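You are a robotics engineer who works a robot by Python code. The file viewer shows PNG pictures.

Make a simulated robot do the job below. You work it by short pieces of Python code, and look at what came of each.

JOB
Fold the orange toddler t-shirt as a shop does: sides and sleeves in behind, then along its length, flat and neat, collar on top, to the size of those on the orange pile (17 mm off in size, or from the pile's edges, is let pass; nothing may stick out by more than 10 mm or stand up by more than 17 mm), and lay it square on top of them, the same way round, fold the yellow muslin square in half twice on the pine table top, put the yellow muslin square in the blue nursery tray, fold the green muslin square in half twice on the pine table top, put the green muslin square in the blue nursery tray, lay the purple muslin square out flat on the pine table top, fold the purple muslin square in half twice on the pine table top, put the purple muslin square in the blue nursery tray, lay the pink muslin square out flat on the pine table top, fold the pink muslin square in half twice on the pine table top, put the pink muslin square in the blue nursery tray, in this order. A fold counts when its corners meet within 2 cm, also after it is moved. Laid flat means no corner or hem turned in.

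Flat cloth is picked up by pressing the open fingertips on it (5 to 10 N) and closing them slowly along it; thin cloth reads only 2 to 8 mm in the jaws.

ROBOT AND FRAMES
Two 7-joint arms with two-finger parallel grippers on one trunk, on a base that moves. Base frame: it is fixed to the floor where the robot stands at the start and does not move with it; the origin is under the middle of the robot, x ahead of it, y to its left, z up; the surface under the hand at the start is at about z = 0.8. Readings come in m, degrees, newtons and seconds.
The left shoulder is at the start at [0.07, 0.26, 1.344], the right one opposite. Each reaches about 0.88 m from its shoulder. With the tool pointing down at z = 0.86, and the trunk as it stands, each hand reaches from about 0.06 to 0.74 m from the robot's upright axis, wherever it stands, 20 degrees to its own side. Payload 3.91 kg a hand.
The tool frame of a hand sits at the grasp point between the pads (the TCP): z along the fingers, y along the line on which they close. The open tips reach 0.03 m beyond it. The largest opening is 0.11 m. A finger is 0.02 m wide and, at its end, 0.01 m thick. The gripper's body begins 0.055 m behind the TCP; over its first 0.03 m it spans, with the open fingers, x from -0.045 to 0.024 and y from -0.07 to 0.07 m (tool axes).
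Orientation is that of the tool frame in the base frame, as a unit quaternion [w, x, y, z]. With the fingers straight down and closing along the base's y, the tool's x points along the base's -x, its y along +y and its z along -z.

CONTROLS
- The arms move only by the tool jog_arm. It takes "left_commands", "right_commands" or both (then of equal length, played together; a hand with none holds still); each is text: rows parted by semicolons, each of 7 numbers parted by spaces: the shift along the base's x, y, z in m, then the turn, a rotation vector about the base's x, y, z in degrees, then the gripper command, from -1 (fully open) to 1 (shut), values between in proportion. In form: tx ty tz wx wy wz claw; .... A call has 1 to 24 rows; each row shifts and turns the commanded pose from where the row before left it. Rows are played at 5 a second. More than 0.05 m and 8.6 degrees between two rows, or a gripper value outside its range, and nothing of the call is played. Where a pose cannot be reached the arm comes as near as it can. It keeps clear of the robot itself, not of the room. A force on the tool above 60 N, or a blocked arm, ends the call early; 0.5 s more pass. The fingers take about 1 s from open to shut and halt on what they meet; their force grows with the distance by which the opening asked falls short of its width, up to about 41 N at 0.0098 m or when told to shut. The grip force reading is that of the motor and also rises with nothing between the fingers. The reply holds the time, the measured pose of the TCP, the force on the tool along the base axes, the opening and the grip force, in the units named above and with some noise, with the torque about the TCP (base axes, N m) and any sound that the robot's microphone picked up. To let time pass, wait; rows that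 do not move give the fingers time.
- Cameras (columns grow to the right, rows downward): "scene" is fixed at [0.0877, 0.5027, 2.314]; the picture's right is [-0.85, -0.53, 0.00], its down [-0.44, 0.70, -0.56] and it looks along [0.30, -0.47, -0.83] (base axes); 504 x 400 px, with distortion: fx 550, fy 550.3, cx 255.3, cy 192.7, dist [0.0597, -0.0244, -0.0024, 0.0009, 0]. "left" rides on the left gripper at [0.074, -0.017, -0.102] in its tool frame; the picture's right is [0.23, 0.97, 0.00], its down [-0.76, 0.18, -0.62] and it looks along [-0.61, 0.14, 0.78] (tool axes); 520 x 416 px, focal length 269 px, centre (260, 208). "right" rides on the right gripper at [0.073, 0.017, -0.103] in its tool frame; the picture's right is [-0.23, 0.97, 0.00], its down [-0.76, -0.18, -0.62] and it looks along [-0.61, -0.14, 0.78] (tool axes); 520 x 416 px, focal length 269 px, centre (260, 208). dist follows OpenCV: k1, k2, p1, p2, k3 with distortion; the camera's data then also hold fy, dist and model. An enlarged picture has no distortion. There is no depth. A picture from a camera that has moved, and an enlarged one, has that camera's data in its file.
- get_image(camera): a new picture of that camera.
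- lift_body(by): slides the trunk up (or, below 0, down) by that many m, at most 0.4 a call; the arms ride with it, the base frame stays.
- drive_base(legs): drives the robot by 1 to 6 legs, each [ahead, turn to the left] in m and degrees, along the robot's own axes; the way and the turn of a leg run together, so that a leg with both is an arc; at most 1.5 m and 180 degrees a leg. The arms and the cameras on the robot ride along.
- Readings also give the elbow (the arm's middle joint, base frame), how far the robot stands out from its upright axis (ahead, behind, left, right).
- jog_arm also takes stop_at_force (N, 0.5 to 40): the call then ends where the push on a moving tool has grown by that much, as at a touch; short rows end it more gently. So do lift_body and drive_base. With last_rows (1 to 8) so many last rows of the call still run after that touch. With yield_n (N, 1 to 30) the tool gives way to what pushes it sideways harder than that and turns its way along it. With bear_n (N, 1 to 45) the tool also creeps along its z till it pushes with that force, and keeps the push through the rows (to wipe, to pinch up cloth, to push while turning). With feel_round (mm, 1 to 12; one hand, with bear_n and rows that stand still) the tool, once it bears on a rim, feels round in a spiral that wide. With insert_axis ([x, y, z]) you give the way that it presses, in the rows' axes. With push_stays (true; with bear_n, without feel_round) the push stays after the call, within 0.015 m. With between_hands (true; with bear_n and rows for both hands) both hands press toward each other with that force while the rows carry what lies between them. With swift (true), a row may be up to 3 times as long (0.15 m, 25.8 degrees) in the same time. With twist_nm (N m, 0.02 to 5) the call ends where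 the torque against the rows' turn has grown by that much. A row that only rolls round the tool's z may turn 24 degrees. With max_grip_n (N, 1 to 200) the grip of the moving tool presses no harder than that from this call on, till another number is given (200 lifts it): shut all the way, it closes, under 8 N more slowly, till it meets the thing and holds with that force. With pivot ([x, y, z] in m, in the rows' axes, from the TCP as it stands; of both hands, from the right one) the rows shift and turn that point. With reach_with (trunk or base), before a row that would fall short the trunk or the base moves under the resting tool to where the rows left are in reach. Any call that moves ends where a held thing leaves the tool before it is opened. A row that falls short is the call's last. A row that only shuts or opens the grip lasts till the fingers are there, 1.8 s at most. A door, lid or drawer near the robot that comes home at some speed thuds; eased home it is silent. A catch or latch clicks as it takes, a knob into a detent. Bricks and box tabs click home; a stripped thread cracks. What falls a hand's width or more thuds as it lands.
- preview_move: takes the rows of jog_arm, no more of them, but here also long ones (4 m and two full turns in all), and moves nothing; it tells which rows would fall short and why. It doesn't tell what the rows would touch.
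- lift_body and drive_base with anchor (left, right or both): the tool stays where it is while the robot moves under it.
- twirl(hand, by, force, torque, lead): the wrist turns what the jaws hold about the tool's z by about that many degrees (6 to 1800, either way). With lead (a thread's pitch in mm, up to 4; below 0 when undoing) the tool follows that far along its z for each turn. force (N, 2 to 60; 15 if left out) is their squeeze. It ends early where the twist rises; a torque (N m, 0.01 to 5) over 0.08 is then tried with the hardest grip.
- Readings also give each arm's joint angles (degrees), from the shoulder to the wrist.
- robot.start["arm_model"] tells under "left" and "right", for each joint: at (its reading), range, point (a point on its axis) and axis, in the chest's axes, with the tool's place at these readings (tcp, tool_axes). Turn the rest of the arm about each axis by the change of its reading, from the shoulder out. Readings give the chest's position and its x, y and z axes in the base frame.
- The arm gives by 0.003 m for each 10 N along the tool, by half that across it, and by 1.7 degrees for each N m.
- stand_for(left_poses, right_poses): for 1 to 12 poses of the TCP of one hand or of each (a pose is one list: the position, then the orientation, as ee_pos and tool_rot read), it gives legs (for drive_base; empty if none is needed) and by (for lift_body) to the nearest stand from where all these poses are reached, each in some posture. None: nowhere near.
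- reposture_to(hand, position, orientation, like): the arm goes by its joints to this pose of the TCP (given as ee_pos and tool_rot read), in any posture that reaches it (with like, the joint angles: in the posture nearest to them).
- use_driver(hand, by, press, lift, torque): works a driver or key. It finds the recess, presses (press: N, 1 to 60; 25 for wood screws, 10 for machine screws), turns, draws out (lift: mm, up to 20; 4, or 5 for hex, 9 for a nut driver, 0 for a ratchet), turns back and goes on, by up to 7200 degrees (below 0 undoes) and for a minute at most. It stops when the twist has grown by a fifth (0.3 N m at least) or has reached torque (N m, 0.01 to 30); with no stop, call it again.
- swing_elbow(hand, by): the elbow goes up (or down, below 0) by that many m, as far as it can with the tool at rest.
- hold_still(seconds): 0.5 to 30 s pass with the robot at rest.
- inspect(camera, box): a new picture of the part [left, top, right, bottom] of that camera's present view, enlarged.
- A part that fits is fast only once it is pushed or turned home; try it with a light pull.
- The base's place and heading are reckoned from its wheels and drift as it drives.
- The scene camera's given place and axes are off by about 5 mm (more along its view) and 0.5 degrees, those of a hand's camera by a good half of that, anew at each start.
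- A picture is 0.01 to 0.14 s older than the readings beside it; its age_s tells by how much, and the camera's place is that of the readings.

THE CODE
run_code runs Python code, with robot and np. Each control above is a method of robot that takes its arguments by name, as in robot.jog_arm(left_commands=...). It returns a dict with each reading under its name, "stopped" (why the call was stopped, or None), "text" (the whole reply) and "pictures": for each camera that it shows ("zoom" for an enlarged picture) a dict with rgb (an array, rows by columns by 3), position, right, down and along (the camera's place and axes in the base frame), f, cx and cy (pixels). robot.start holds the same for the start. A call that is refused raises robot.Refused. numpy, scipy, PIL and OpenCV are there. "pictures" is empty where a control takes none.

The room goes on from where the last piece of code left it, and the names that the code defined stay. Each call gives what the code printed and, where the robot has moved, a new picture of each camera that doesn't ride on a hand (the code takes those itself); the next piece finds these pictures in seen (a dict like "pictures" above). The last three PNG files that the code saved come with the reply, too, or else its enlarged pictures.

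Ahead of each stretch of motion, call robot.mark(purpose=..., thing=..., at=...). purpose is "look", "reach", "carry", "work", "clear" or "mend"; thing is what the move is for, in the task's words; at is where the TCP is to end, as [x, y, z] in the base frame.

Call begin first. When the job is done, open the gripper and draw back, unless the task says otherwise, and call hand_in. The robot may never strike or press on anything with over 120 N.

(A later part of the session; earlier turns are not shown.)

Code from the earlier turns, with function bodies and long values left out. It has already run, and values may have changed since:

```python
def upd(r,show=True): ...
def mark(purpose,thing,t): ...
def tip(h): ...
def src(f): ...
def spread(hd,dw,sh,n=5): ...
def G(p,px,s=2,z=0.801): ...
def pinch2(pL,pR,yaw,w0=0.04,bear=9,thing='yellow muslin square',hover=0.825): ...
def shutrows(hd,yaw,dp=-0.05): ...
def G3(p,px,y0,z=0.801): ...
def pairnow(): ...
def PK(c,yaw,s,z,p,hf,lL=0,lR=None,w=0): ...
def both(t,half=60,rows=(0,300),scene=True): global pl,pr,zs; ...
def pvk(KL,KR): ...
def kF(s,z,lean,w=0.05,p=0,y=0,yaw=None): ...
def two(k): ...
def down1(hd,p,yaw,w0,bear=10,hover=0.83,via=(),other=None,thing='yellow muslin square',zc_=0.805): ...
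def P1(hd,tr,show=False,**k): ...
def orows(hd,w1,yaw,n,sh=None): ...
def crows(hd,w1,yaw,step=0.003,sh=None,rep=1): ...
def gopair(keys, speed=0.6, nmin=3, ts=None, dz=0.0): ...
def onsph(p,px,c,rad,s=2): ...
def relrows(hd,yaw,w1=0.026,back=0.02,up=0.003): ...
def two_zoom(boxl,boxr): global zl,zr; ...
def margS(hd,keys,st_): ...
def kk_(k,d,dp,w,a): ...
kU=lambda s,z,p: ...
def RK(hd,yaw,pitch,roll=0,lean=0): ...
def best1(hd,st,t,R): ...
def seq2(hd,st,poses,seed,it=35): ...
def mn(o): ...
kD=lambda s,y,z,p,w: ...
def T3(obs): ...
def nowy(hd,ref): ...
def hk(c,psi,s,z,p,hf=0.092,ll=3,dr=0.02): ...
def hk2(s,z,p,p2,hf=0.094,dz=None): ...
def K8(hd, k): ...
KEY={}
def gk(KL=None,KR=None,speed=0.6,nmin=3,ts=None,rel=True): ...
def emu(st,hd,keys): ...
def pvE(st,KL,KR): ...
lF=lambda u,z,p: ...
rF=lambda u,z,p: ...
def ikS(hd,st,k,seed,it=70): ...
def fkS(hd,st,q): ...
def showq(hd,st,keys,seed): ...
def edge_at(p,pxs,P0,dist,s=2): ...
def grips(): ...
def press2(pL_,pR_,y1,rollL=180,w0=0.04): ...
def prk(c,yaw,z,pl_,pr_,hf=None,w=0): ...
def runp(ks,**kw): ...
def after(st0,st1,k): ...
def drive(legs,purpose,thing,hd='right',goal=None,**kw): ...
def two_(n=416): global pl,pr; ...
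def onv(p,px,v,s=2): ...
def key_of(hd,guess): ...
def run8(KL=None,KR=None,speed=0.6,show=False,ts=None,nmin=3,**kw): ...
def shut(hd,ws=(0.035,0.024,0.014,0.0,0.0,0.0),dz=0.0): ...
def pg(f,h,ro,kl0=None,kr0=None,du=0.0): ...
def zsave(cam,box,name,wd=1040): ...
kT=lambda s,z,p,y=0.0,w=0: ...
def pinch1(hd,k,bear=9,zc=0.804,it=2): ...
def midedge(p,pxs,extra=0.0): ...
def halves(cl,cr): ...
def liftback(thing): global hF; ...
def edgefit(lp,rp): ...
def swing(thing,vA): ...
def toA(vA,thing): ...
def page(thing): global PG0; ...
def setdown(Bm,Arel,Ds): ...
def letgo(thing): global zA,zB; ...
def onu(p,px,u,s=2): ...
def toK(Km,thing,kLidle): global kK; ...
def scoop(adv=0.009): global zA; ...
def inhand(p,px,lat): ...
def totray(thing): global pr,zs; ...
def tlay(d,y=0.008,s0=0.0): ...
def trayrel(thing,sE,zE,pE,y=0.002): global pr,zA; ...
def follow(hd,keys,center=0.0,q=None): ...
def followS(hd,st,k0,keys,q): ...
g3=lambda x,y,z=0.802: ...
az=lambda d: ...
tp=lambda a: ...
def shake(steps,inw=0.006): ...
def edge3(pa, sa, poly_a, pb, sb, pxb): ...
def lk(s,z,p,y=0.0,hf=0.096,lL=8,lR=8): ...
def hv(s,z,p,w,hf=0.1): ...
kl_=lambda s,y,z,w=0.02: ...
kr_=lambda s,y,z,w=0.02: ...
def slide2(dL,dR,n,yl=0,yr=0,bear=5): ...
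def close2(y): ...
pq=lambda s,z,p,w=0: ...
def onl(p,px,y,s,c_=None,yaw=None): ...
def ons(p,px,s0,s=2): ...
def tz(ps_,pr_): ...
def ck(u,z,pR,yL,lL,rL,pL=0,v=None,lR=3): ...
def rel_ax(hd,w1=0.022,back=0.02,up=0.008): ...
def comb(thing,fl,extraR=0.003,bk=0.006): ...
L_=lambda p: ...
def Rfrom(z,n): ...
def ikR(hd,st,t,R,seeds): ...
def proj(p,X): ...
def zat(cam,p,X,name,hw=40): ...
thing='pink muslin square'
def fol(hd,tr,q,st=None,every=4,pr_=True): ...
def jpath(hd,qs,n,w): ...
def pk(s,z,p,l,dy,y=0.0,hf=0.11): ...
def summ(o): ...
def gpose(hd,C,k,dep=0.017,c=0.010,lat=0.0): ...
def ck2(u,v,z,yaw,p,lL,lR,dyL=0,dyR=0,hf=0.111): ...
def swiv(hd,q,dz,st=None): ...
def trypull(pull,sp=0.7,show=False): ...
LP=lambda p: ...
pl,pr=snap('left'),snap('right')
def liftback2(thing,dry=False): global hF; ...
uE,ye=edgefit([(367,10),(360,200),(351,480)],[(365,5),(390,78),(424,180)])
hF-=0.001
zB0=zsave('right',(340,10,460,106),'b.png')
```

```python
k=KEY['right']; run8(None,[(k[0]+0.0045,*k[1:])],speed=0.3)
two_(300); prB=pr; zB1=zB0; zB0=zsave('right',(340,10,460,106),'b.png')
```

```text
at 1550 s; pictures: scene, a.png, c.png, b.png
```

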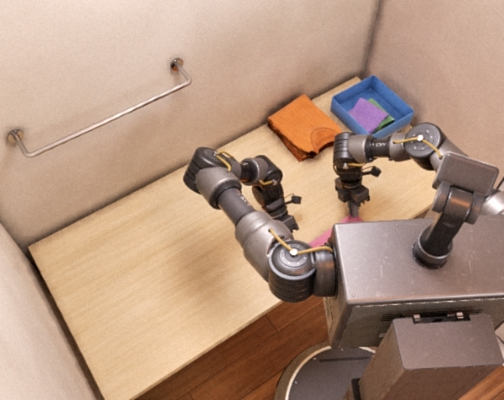

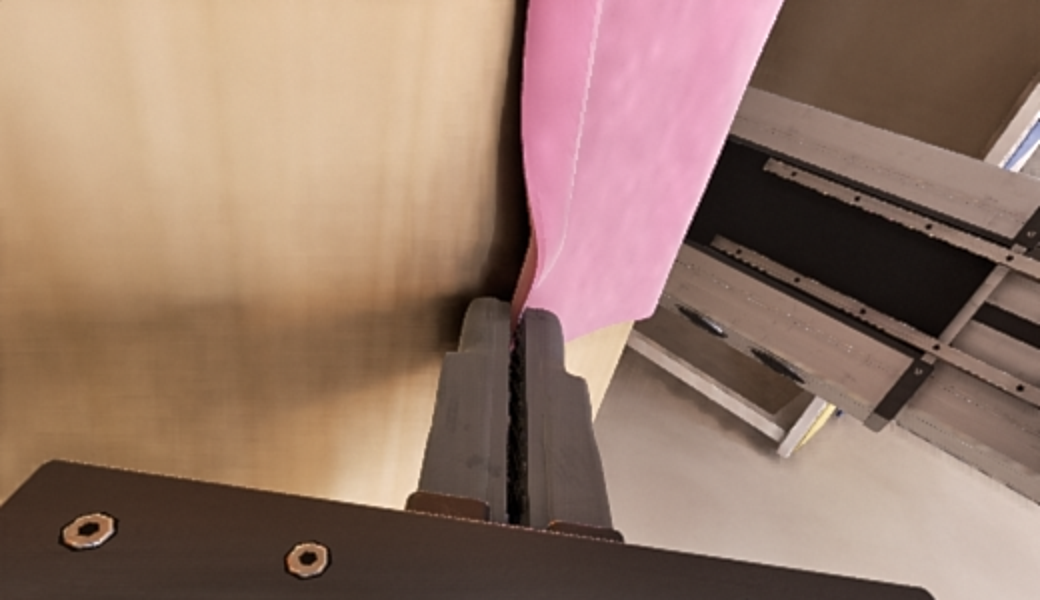

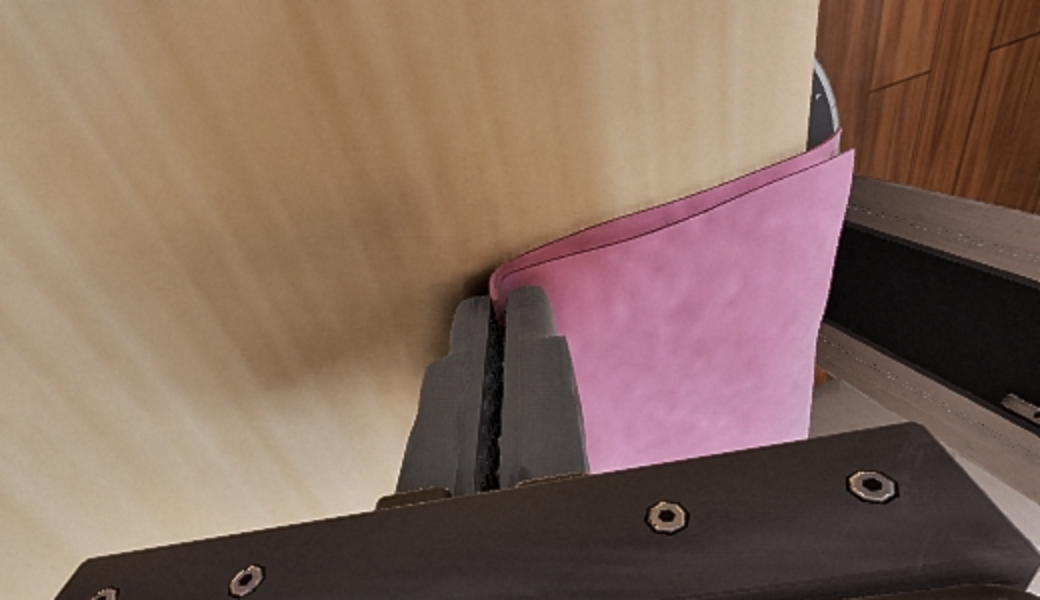

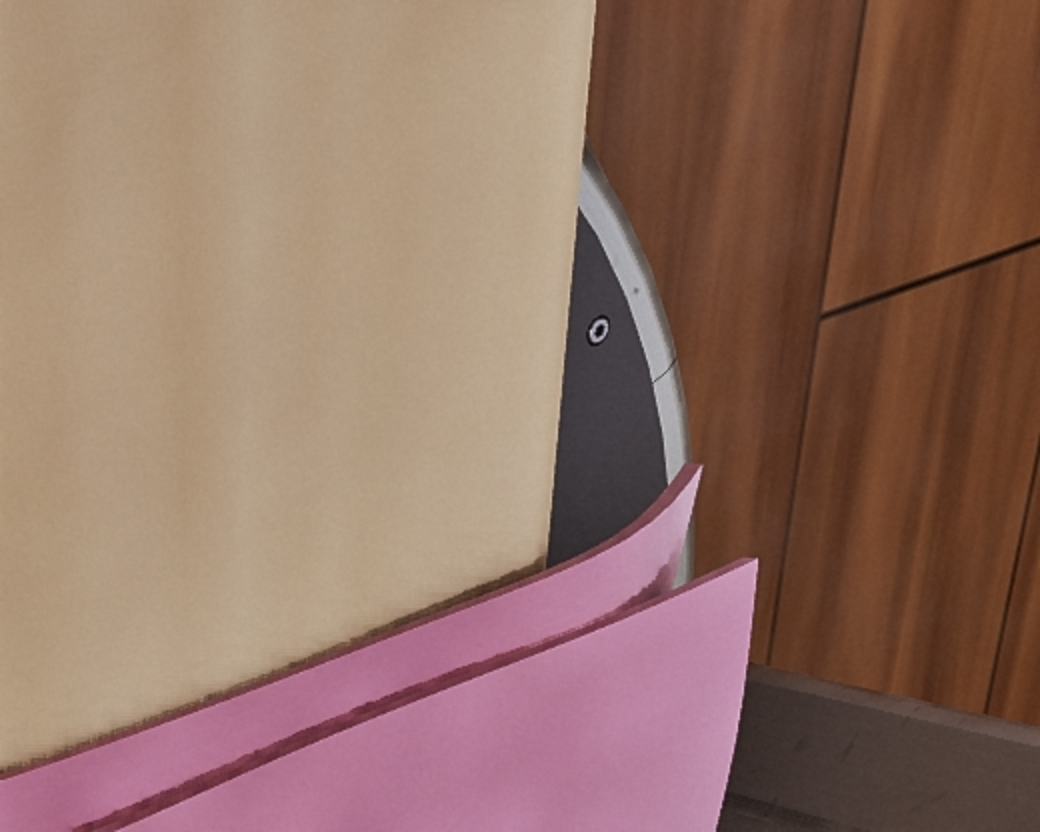

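```python
vA=-0.037
swing(thing,vA)
two_(300); zA=zsave('right',(200,60,360,188),'b.png'); print(grips(), tip('right'))
```

```text
t=1558.3 stance [  0.05   -0.039 -30.627   1.268]
  l p [ 0.468 -0.045  0.832] z [-0.71 -0.   -0.71] x [ 0. -1.  0.] w 0.0023 g 41.1 F [ 1.2 -1.1 -0.7] q [  80   32 -123   93  -51   34  -89] elb [0.61 0.14 1.19]
  r p [ 0.273 -0.084  0.813] z [ 0.9   0.41 -0.14] x [ 0.38 -0.91 -0.17] w 0.0488 g 0.1 F [-0.1  0.4 -0.3] q [   8   20 -104  104   48   -5  -72] elb [-0.04 -0.41  0.9 ]
{'left': (0.0023, 41.1), 'right': (0.0488, 0.1)} [ 0.3   -0.072  0.808]
at 1558 s; pictures: scene, a.png, c.png, b.png
```

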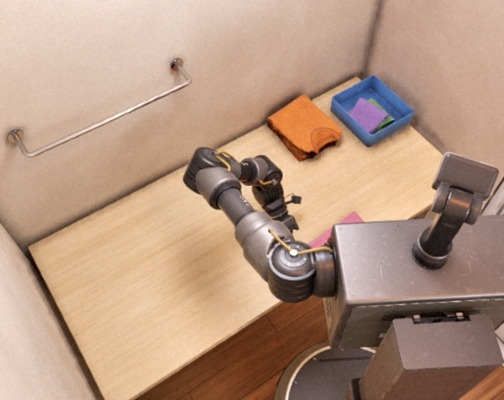

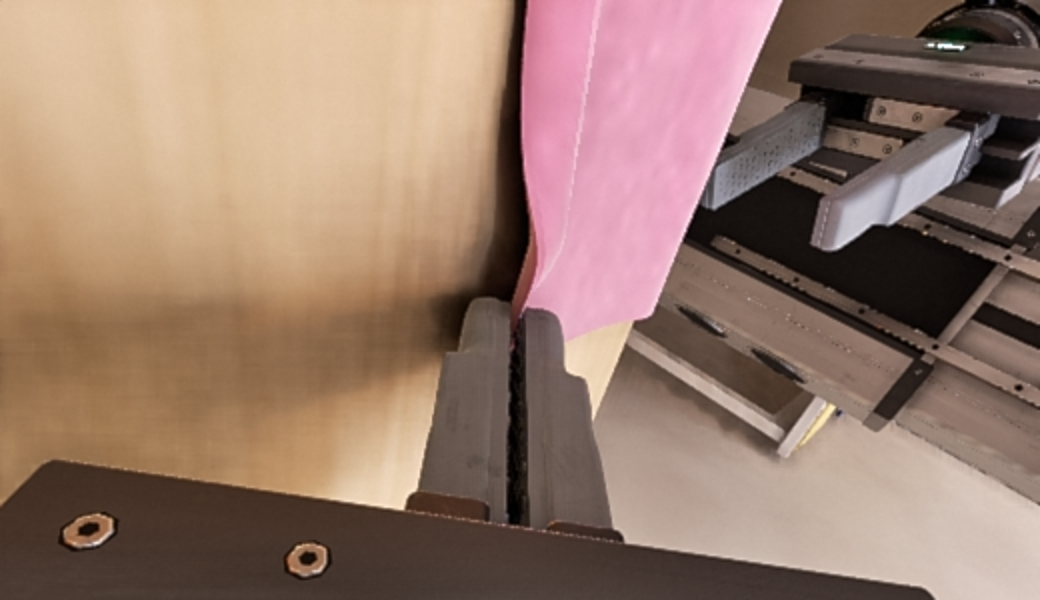

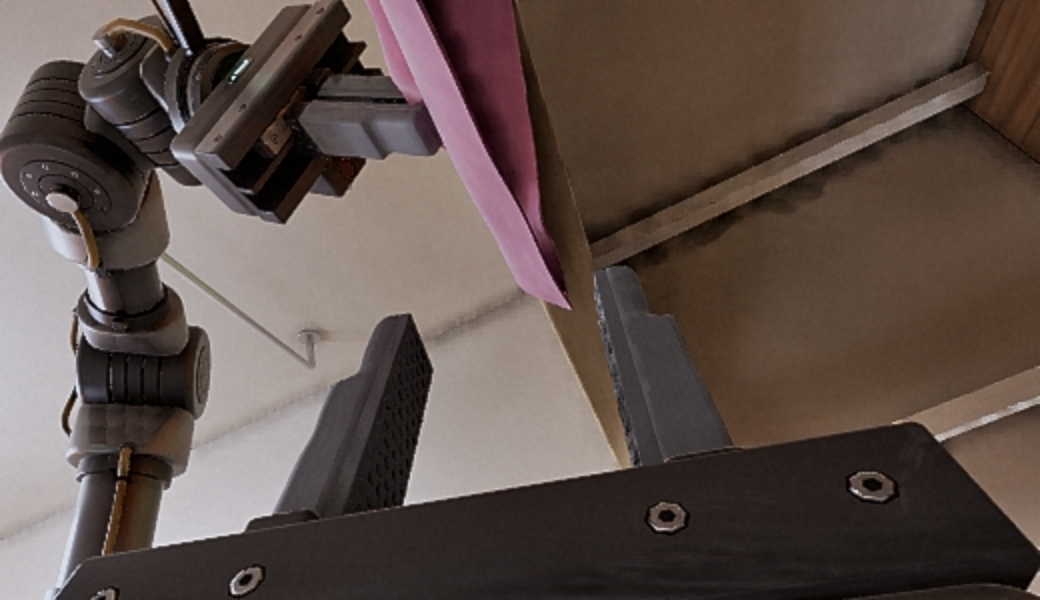

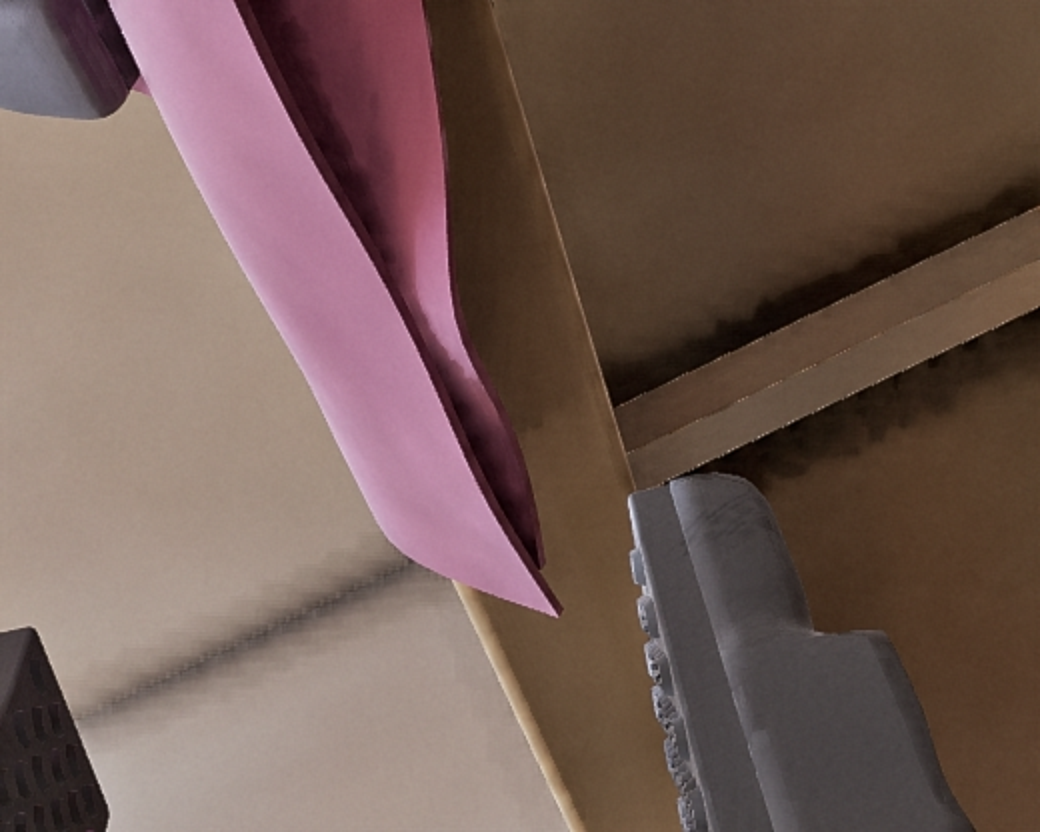

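```python
for v_ in (-0.024,-0.027,-0.03,-0.034): print(v_,onv(zA,(561,613),v_).round(4),onv(zA,(542,567),v_).round(4),onv(zA,(395,545),v_).round(4))
print([onu(zA,x,0.336).round(3) for x in ((505,420),(455,310),(440,130),(425,5))])
print([onu(zA,x,uE-0.002).round(4) for x in ((455,583),(580,830),(497,10),(625,460))])
```

```text
-0.024 [ 0.335 -0.024  0.789] [ 0.342 -0.024  0.789] [ 0.355 -0.024  0.804]
-0.027 [ 0.333 -0.027  0.79 ] [ 0.34  -0.027  0.789] [ 0.352 -0.027  0.804]
-0.03 [ 0.33 -0.03  0.79] [ 0.337 -0.03   0.789] [ 0.35  -0.03   0.804]
-0.034 [ 0.327 -0.034  0.79 ] [ 0.334 -0.034  0.79 ] [ 0.346 -0.034  0.804]
[array([ 0.336, -0.055,  0.788]), array([ 0.336, -0.07 ,  0.789]), array([ 0.336, -0.088,  0.785]), array([ 0.336, -0.099,  0.783])]
[array([ 0.352, -0.017,  0.8  ]), array([0.352, 0.048, 0.798]), array([ 0.352, -0.085,  0.775]), array([ 0.352, -0.024,  0.775])]
at 1558 s; pictures: none, as the robot has not moved
```

```python
vA=-0.038
toA(vA,thing)
two_(300); zA2=zsave('right',(200,80,360,208),'b.png'); print(grips(), tip('right'))
```

```text
t=1560.2 stance [  0.051  -0.039 -30.627   1.268]
  l p [ 0.468 -0.045  0.832] z [-0.71 -0.   -0.71] x [ 0. -1.  0.] w 0.0023 g 40.9 F [ 1.3 -1.2 -0.7] q [  80   32 -123   93  -51   34  -89] elb [0.61 0.14 1.19]
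  r p [ 0.32  -0.042  0.807] z [ 0.98  0.14 -0.14] x [ 0.14 -0.99  0.  ] w 0.0488 g 0.1 F [ 0.1  0.4 -0.1] q [  0   4 -99  89  60  -5 -86] elb [-0.03 -0.29  0.89]
{'left': (0.0023, 40.9), 'right': (0.0488, 0.1)} [ 0.349 -0.038  0.802]
at 1560 s; pictures: scene, a.png, c.png, b.png
```

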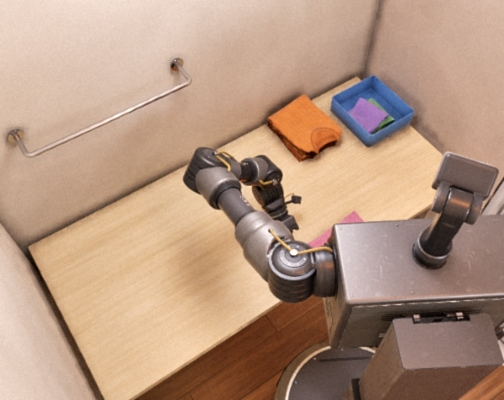

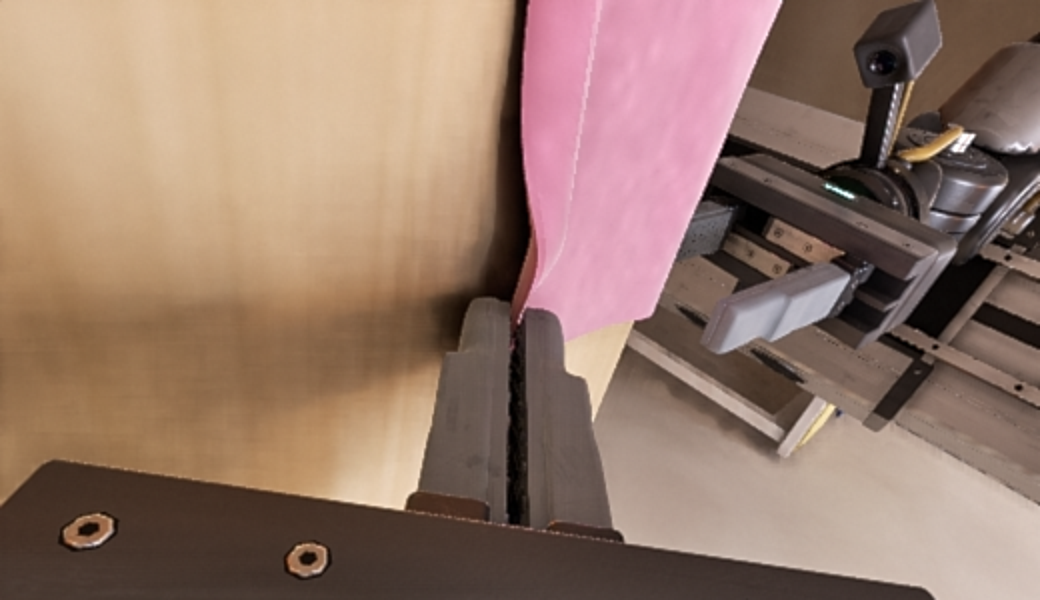

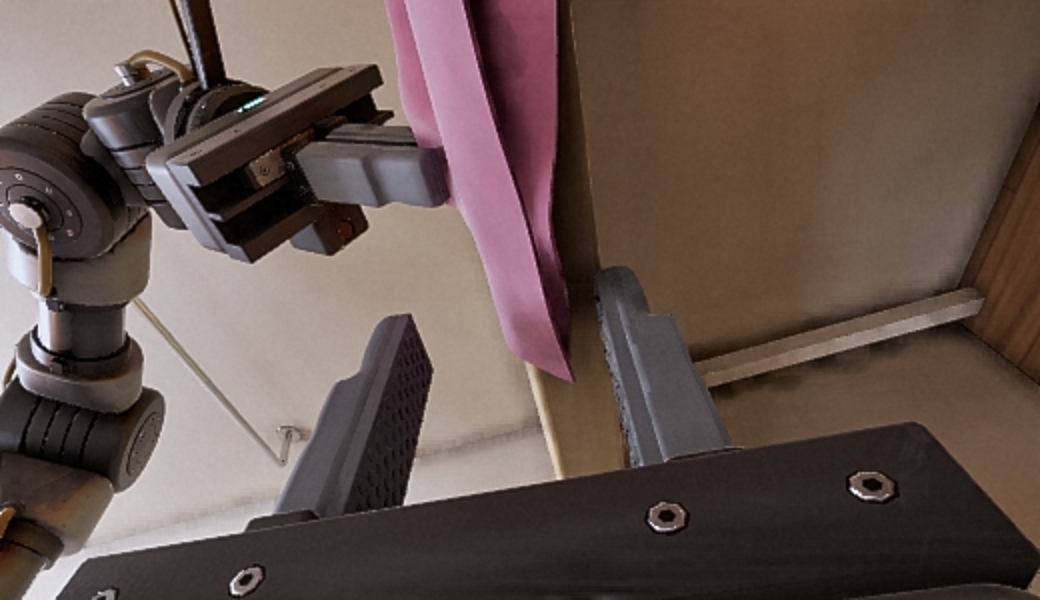

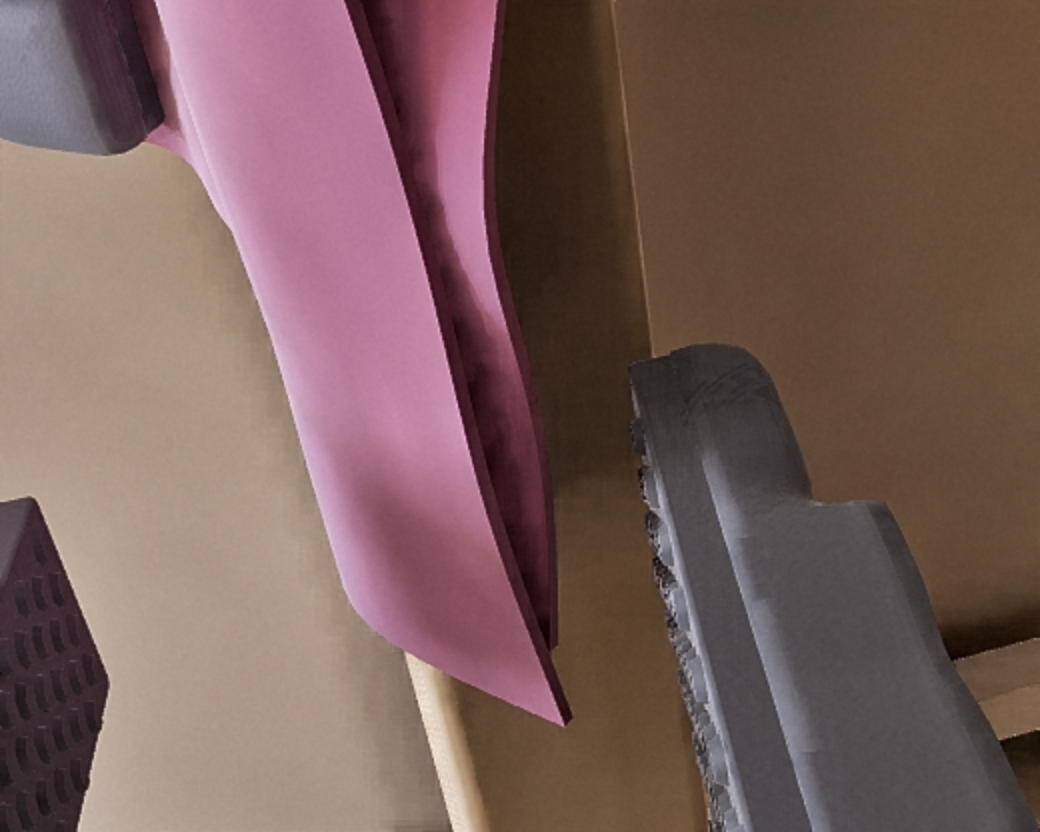

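```python
At=T3([(zA,(561,613),2),(zA2,(567,721),2)]); Al=T3([(zA,(542,567),2),(zA2,(554,647),2)]); print(At,Al)
print(T3([(zA,(395,545),2),(zA2,(360,620),2)]))
print('B',onv(zB0,(696,466),-0.298).round(4),onv(zB0,(752,560),-0.294).round(4))
```

```text
(array([ 0.332, -0.028,  0.79 ]), array([0., 0.])) (array([ 0.333, -0.035,  0.79 ]), array([0., 0.]))
(array([ 0.351, -0.029,  0.804]), array([0., 0.]))
B [ 0.335 -0.298  0.793] [ 0.338 -0.294  0.802]
at 1560 s; pictures: none, as the robot has not moved
```

```python
Arel=np.array([-0.021,0.0065,-0.005]); vBl,vBr=-0.2825,-0.288
mark('work',thing,np.array([0.325,vBr,0.83])); r=shut('right',dz=-0.001)
if r['right_grip_width']>0.002:
    PG0=(KEY['left'],KEY['right'])
    ks=[pg(f,h,ro,du=0.008*f) for f,h,ro in ((0.06,0.029,30),(0.25,0.075,70),(0.5,0.107,100),(0.75,0.077,130),(0.92,0.042,156))]
    runp(ks,speed=0.7,show=True); print(grips())
two_(300); zB=zsave('right',(125,130,225,210),'b.png'); print(tip('left'),tip('right'))
```

```text
{'left': (0.0023, 41.0), 'right': (0.0027, 40.9)} [-0.1  0.4 -0.1]
t=1570.4 stance [  0.05   -0.039 -30.627   1.268]
  l p [ 0.473 -0.264  0.868] z [-0.73 -0.   -0.68] x [ 0.28  0.91 -0.3 ] w 0.0023 g 40.8 F [ 1.4 -0.9 -0.8] q [  78   -2 -116   47  -69   55   56] elb [ 0.54 -0.07  1.18]
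  r p [ 0.326 -0.264  0.848] z [ 0.98 -0.11 -0.14] x [ 0.05  0.92 -0.39] w 0.0027 g 41.3 F [0.3 0.3 0. ] q [ -5  24 -74 113  51  -9  69] elb [-0.1  -0.39  0.91]
{'left': (0.0023, 40.8), 'right': (0.0027, 41.3)}
[ 0.451 -0.264  0.848] [ 0.356 -0.268  0.844]
at 1570 s; pictures: scene, a.png, c.png, b.png
```

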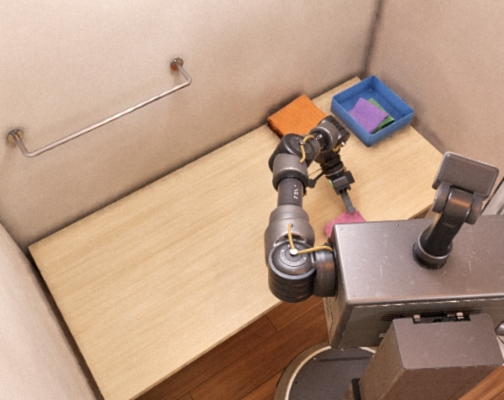

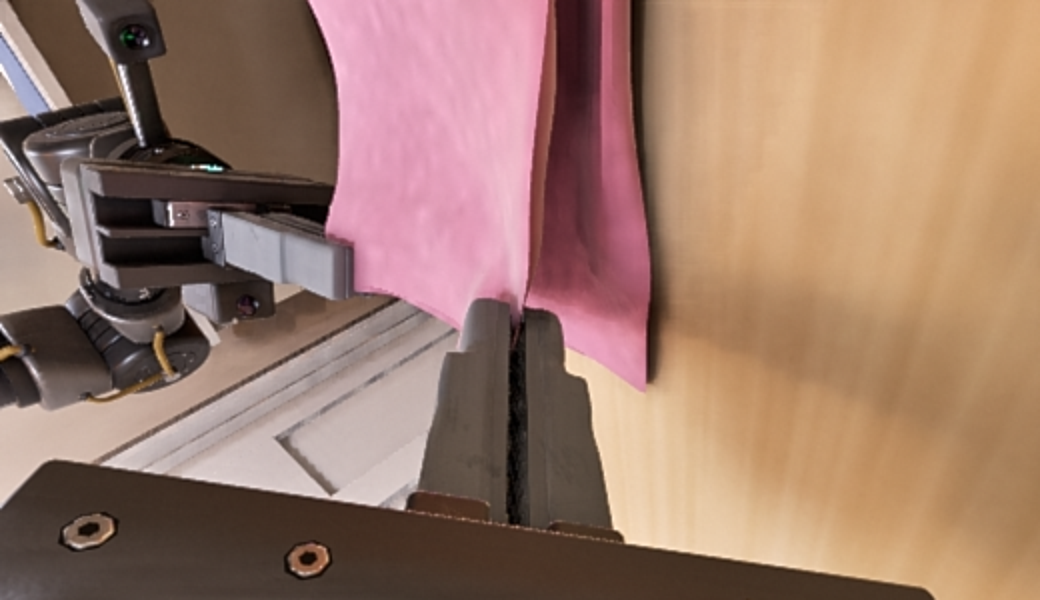

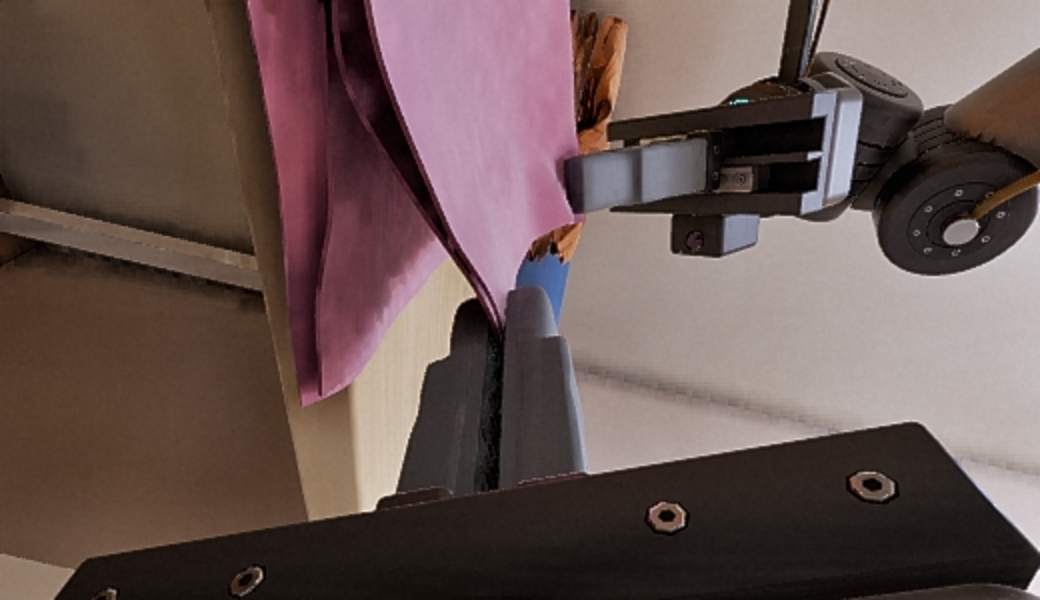

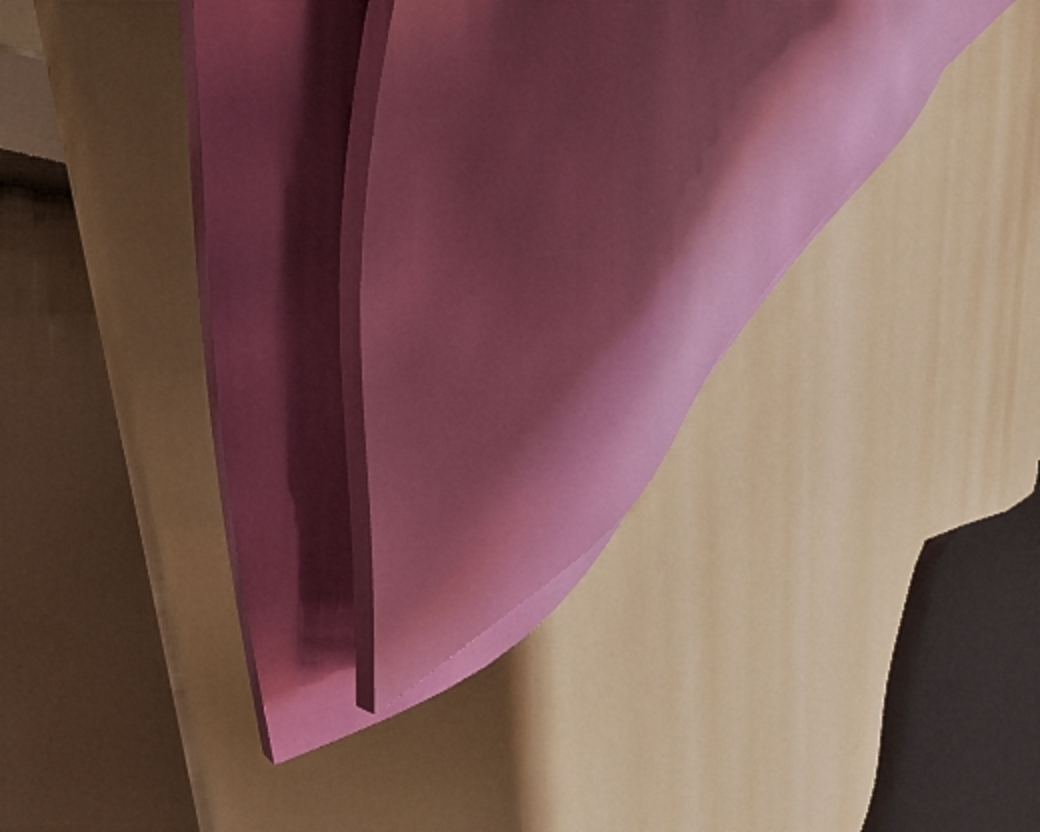

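```python
print(T3([(zB0,(696,466),2),(zB,(270,758),2)]),T3([(zB0,(752,560),2),(zB,(366,709),2)]))
print([G(pl,(645,392),2,z).round(4) for z in (0.802,0.806,0.81,0.814)], G(pl,(570,348),2,0.804).round(4),G(pl,(650,280),2,0.806).round(4),G(pl,(630,20),2,0.806).round(4))
zs=zsave('scene',(315,195,375,243),'b.png'); ss=1040/zs['rgb'].shape[1]
```

```text
(array([ 0.336, -0.297,  0.792]), array([0.001, 0.001])) (array([ 0.335, -0.292,  0.798]), array([0.001, 0.001]))
[array([ 0.46 , -0.307,  0.802]), array([ 0.463, -0.303,  0.806]), array([ 0.466, -0.299,  0.81 ]), array([ 0.469, -0.295,  0.814])] [ 0.427 -0.298  0.804] [ 0.467 -0.261  0.806] [ 0.465 -0.2    0.806]
at 1570 s; pictures: b.png
```

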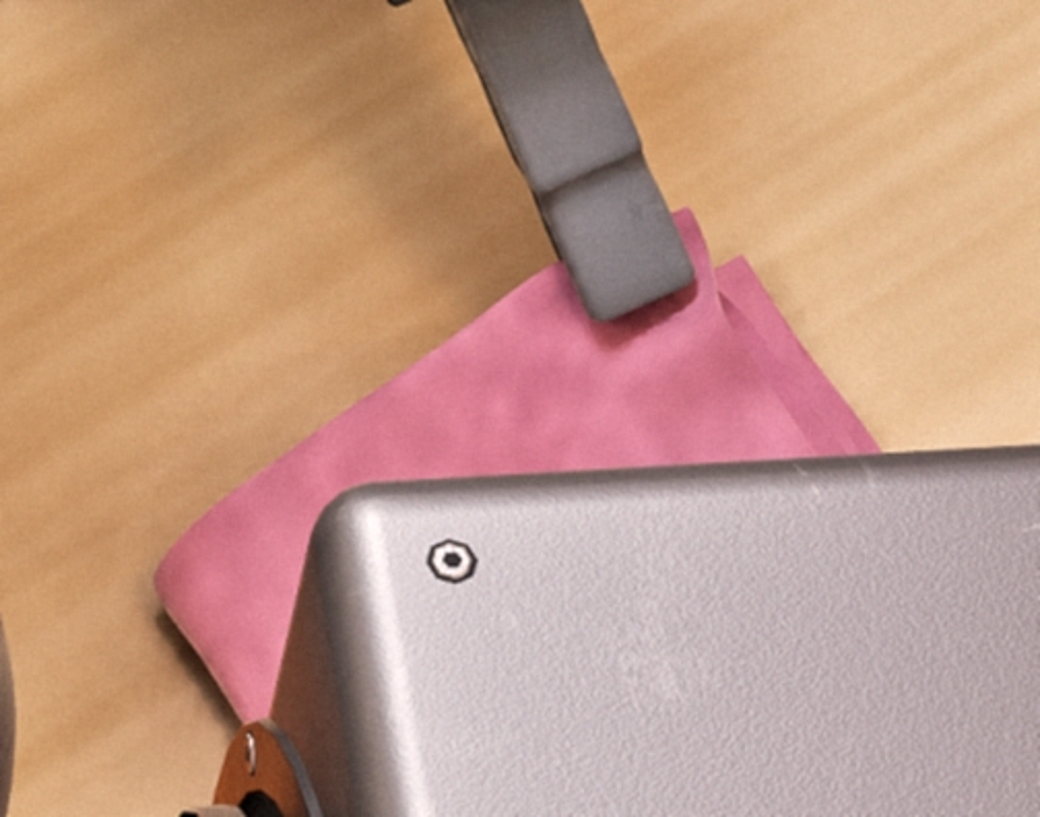

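```python
print(T3([(pl,(645,392),2),(zs,(743,256),ss)]))
Bm=np.array([0.3385,-0.2945]); Ds=np.array([0.470,-0.296])
setdown(Bm,Arel,Ds)
two_(300); print(tip('left'),tip('right'),grips()); prS=pr; zs=zsave('scene',(315,195,375,243),'b.png')
```

```text
(array([ 0.462, -0.308,  0.806]), array([0.003, 0.003]))
[  0.453  -0.283   0.821  -0.11  -45.      0.      0.      2.   ] [  0.359  -0.289   0.821  -8.     82.      0.      0.    178.   ]
[ 0.454 -0.284  0.821] [ 0.359 -0.29   0.821] {'left': (0.0023, 40.8), 'right': (0.0027, 40.7)}
at 1572 s; pictures: scene, a.png, c.png, b.png
```

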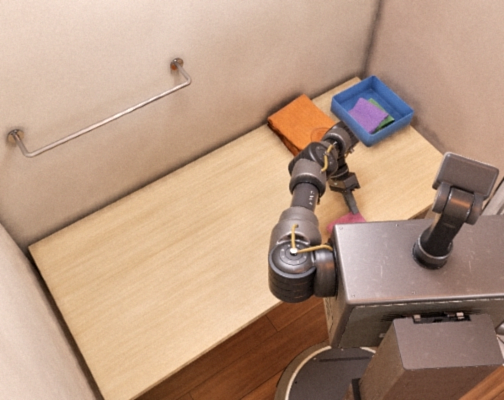

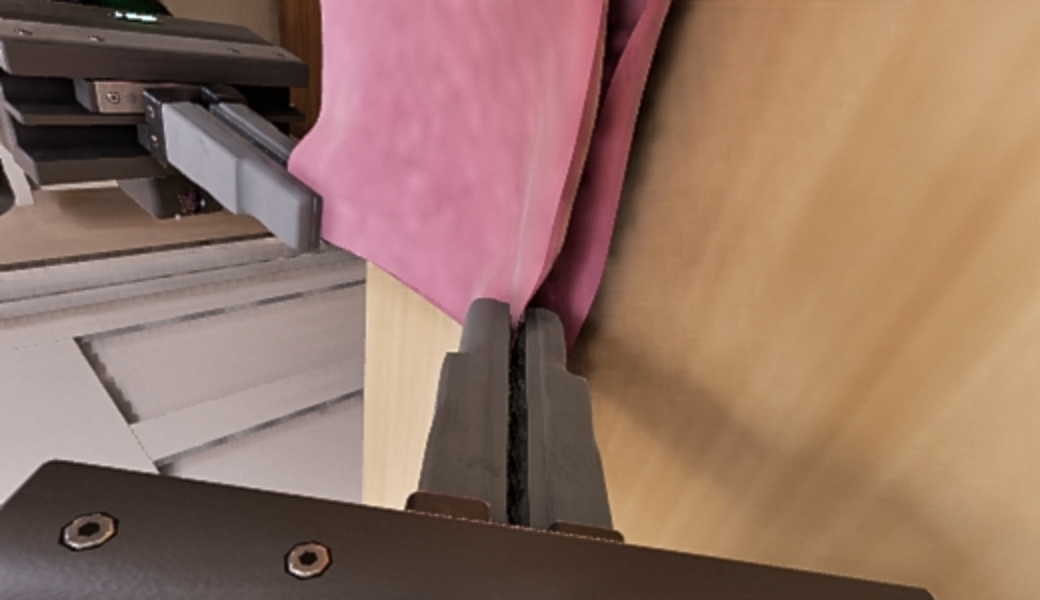

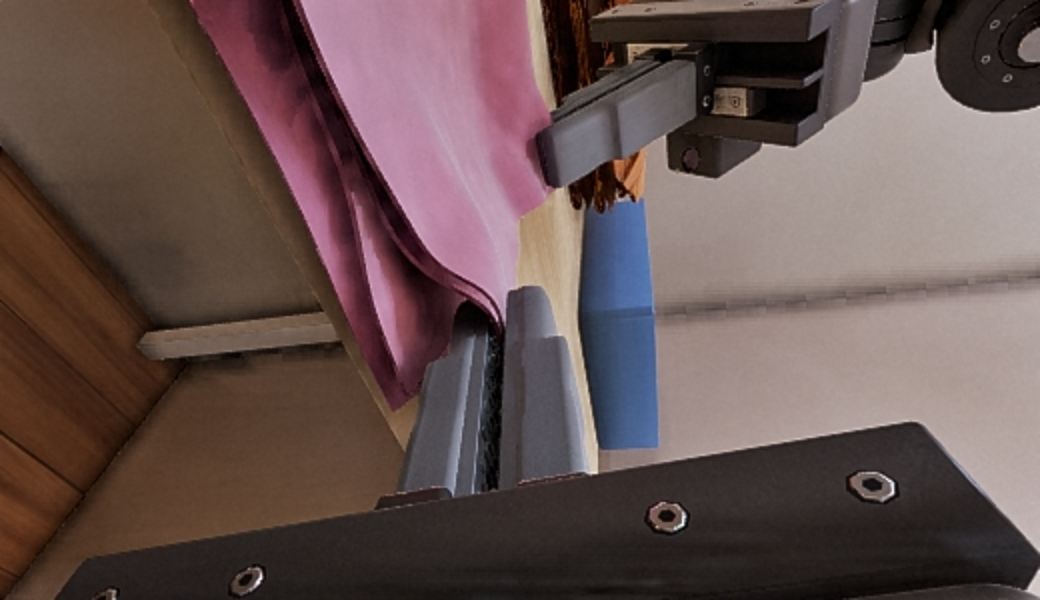

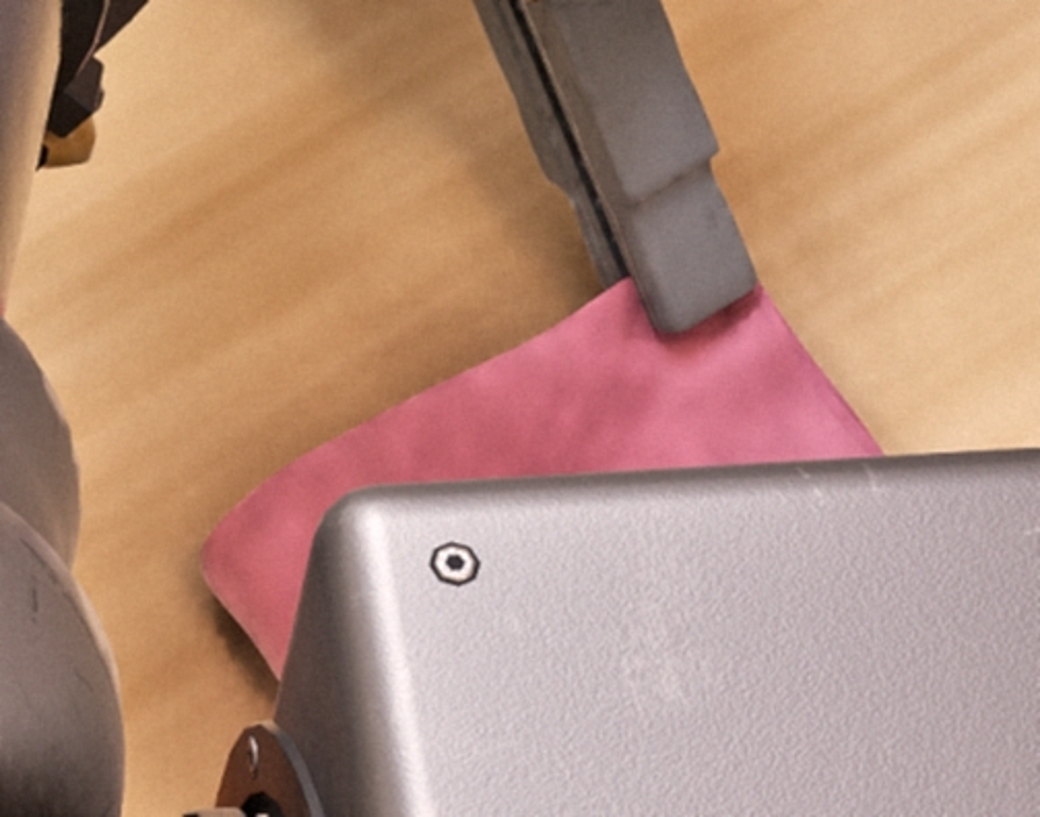

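```python
def letgo2(thing):
    global zA
    mark('clear',thing,np.array([0.475,-0.24,0.94]))
    P1('left',relrows('left',0,w1=0.024,back=0.018,up=0.004)); KEY['left']=(*tip('left'),ye,-45,0.024,0,2); t=tip('left'); k=KEY['right']
    P1('right',[K8('right',(k[0],k[1],k[2]+dz,k[3],k[4],w,0,k[7])) for w,dz in ((0.012,0.003),(0.018,0.005),(0.018,0.005))]); KEY['right']=(k[0],k[1],k[2]+0.005,k[3],k[4],0.018,0,k[7])
    run8([(t[0]+0.016,t[1]+0.003,0.852,ye,-42,0.03,0,2),(0.482,t[1]+0.022,0.89,ye,-36,0.03,0,0),(0.455,t[1]+0.047,0.92,ye,-28,0.03,0,0)],
         [(k[0]-0.024,k[1]+0.002,0.826,-5,82,0.02,0,178),(k[0]-0.047,k[1]-0.007,0.82,8,83,0.035,0,180),(0.30,k[1]-0.03,0.805,28,84,0.055,0,180)],speed=0.5)
    upd(robot.hold_still(seconds=1.5),show=False)
    two_(300); zA=zsave('right',(205,80,315,168),'b.png')
letgo2(thing)
```

```text
at 1580 s; pictures: scene, a.png, c.png, b.png
```

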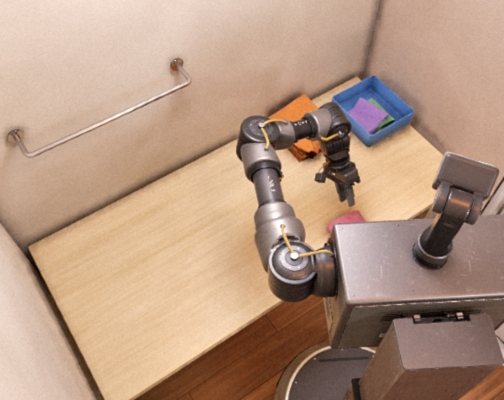

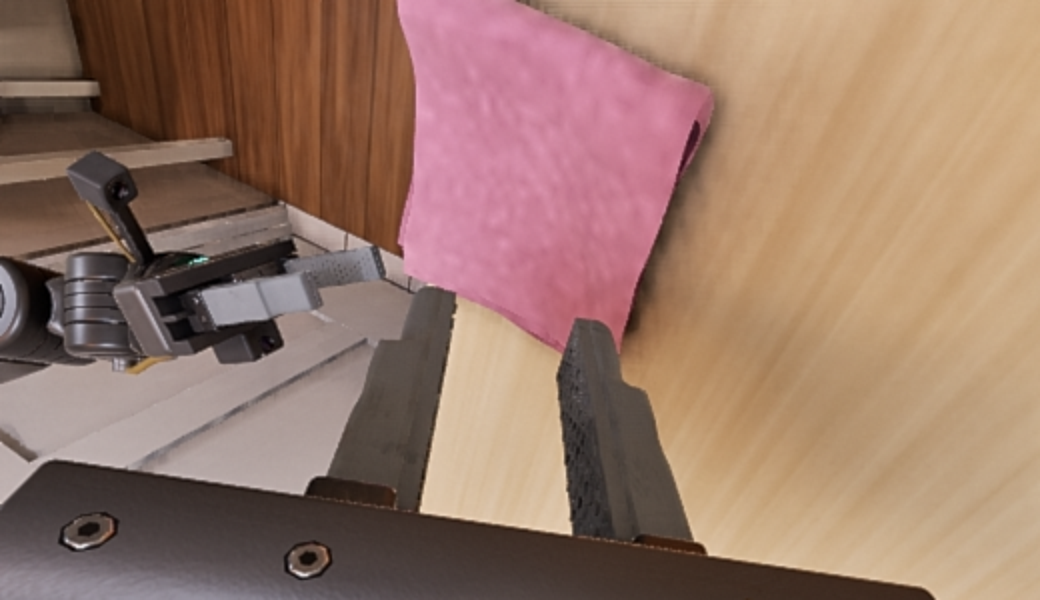

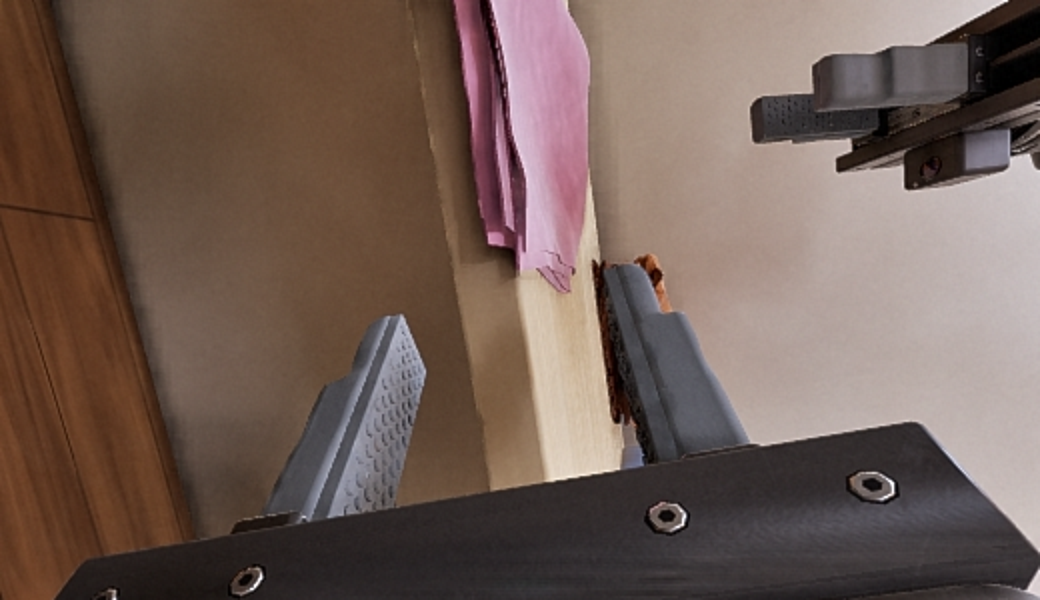

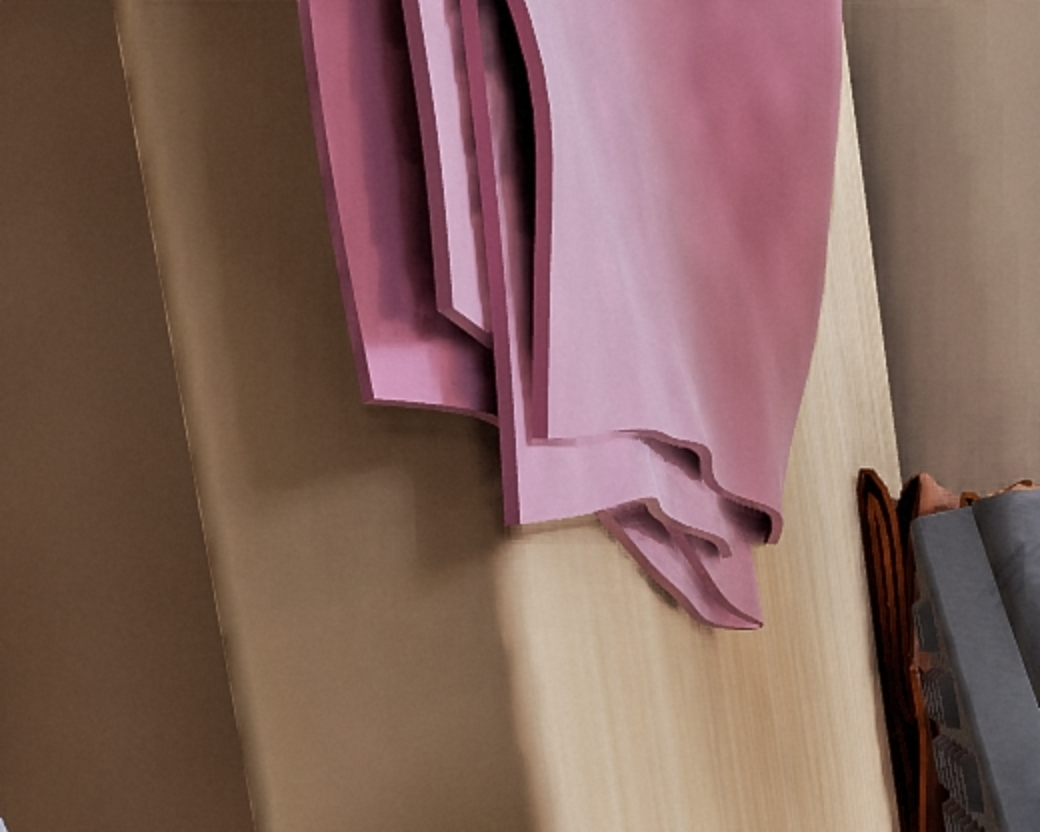

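```python
zK=zA; plK=pl
print('low',T3([(zK,(368,402),2),(zB,(270,758),2)]),'2nd',T3([(zK,(445,311),2),(zB,(366,709),2)]))
zL=zsave('left',(180,100,260,164),'a.png')
print('3rd',T3([(zK,(512,524),2),(pl,(405,274),2)]),'top',T3([(zK,(540,438),2),(pl,(405,274),2)]))
for u_ in (0.335,0.34): print([onu(zK,x,u_).round(4) for x in ((368,402),(445,311),(512,524),(540,438))])
print('ridge ends',onu(zK,(762,626),0.463).round(4),onu(zK,(772,543),0.463).round(4))
zs=zsave('scene',(315,195,375,243),'c.png')
```

```text
low (array([ 0.333, -0.293,  0.795]), array([0.001, 0.001])) 2nd (array([ 0.333, -0.288,  0.801]), array([0.001, 0.001]))
3rd (array([ 0.337, -0.301,  0.803]), array([0.001, 0.001])) top (array([ 0.339, -0.297,  0.806]), array([0.001, 0.001]))
[array([ 0.335, -0.292,  0.795]), array([ 0.335, -0.287,  0.801]), array([ 0.335, -0.302,  0.803]), array([ 0.335, -0.297,  0.806])]
[array([ 0.34 , -0.292,  0.793]), array([ 0.34 , -0.287,  0.8  ]), array([ 0.34 , -0.302,  0.802]), array([ 0.34 , -0.296,  0.805])]
ridge ends [ 0.463 -0.308  0.806] [ 0.463 -0.298  0.809]
at 1580 s; pictures: a.png, c.png
```

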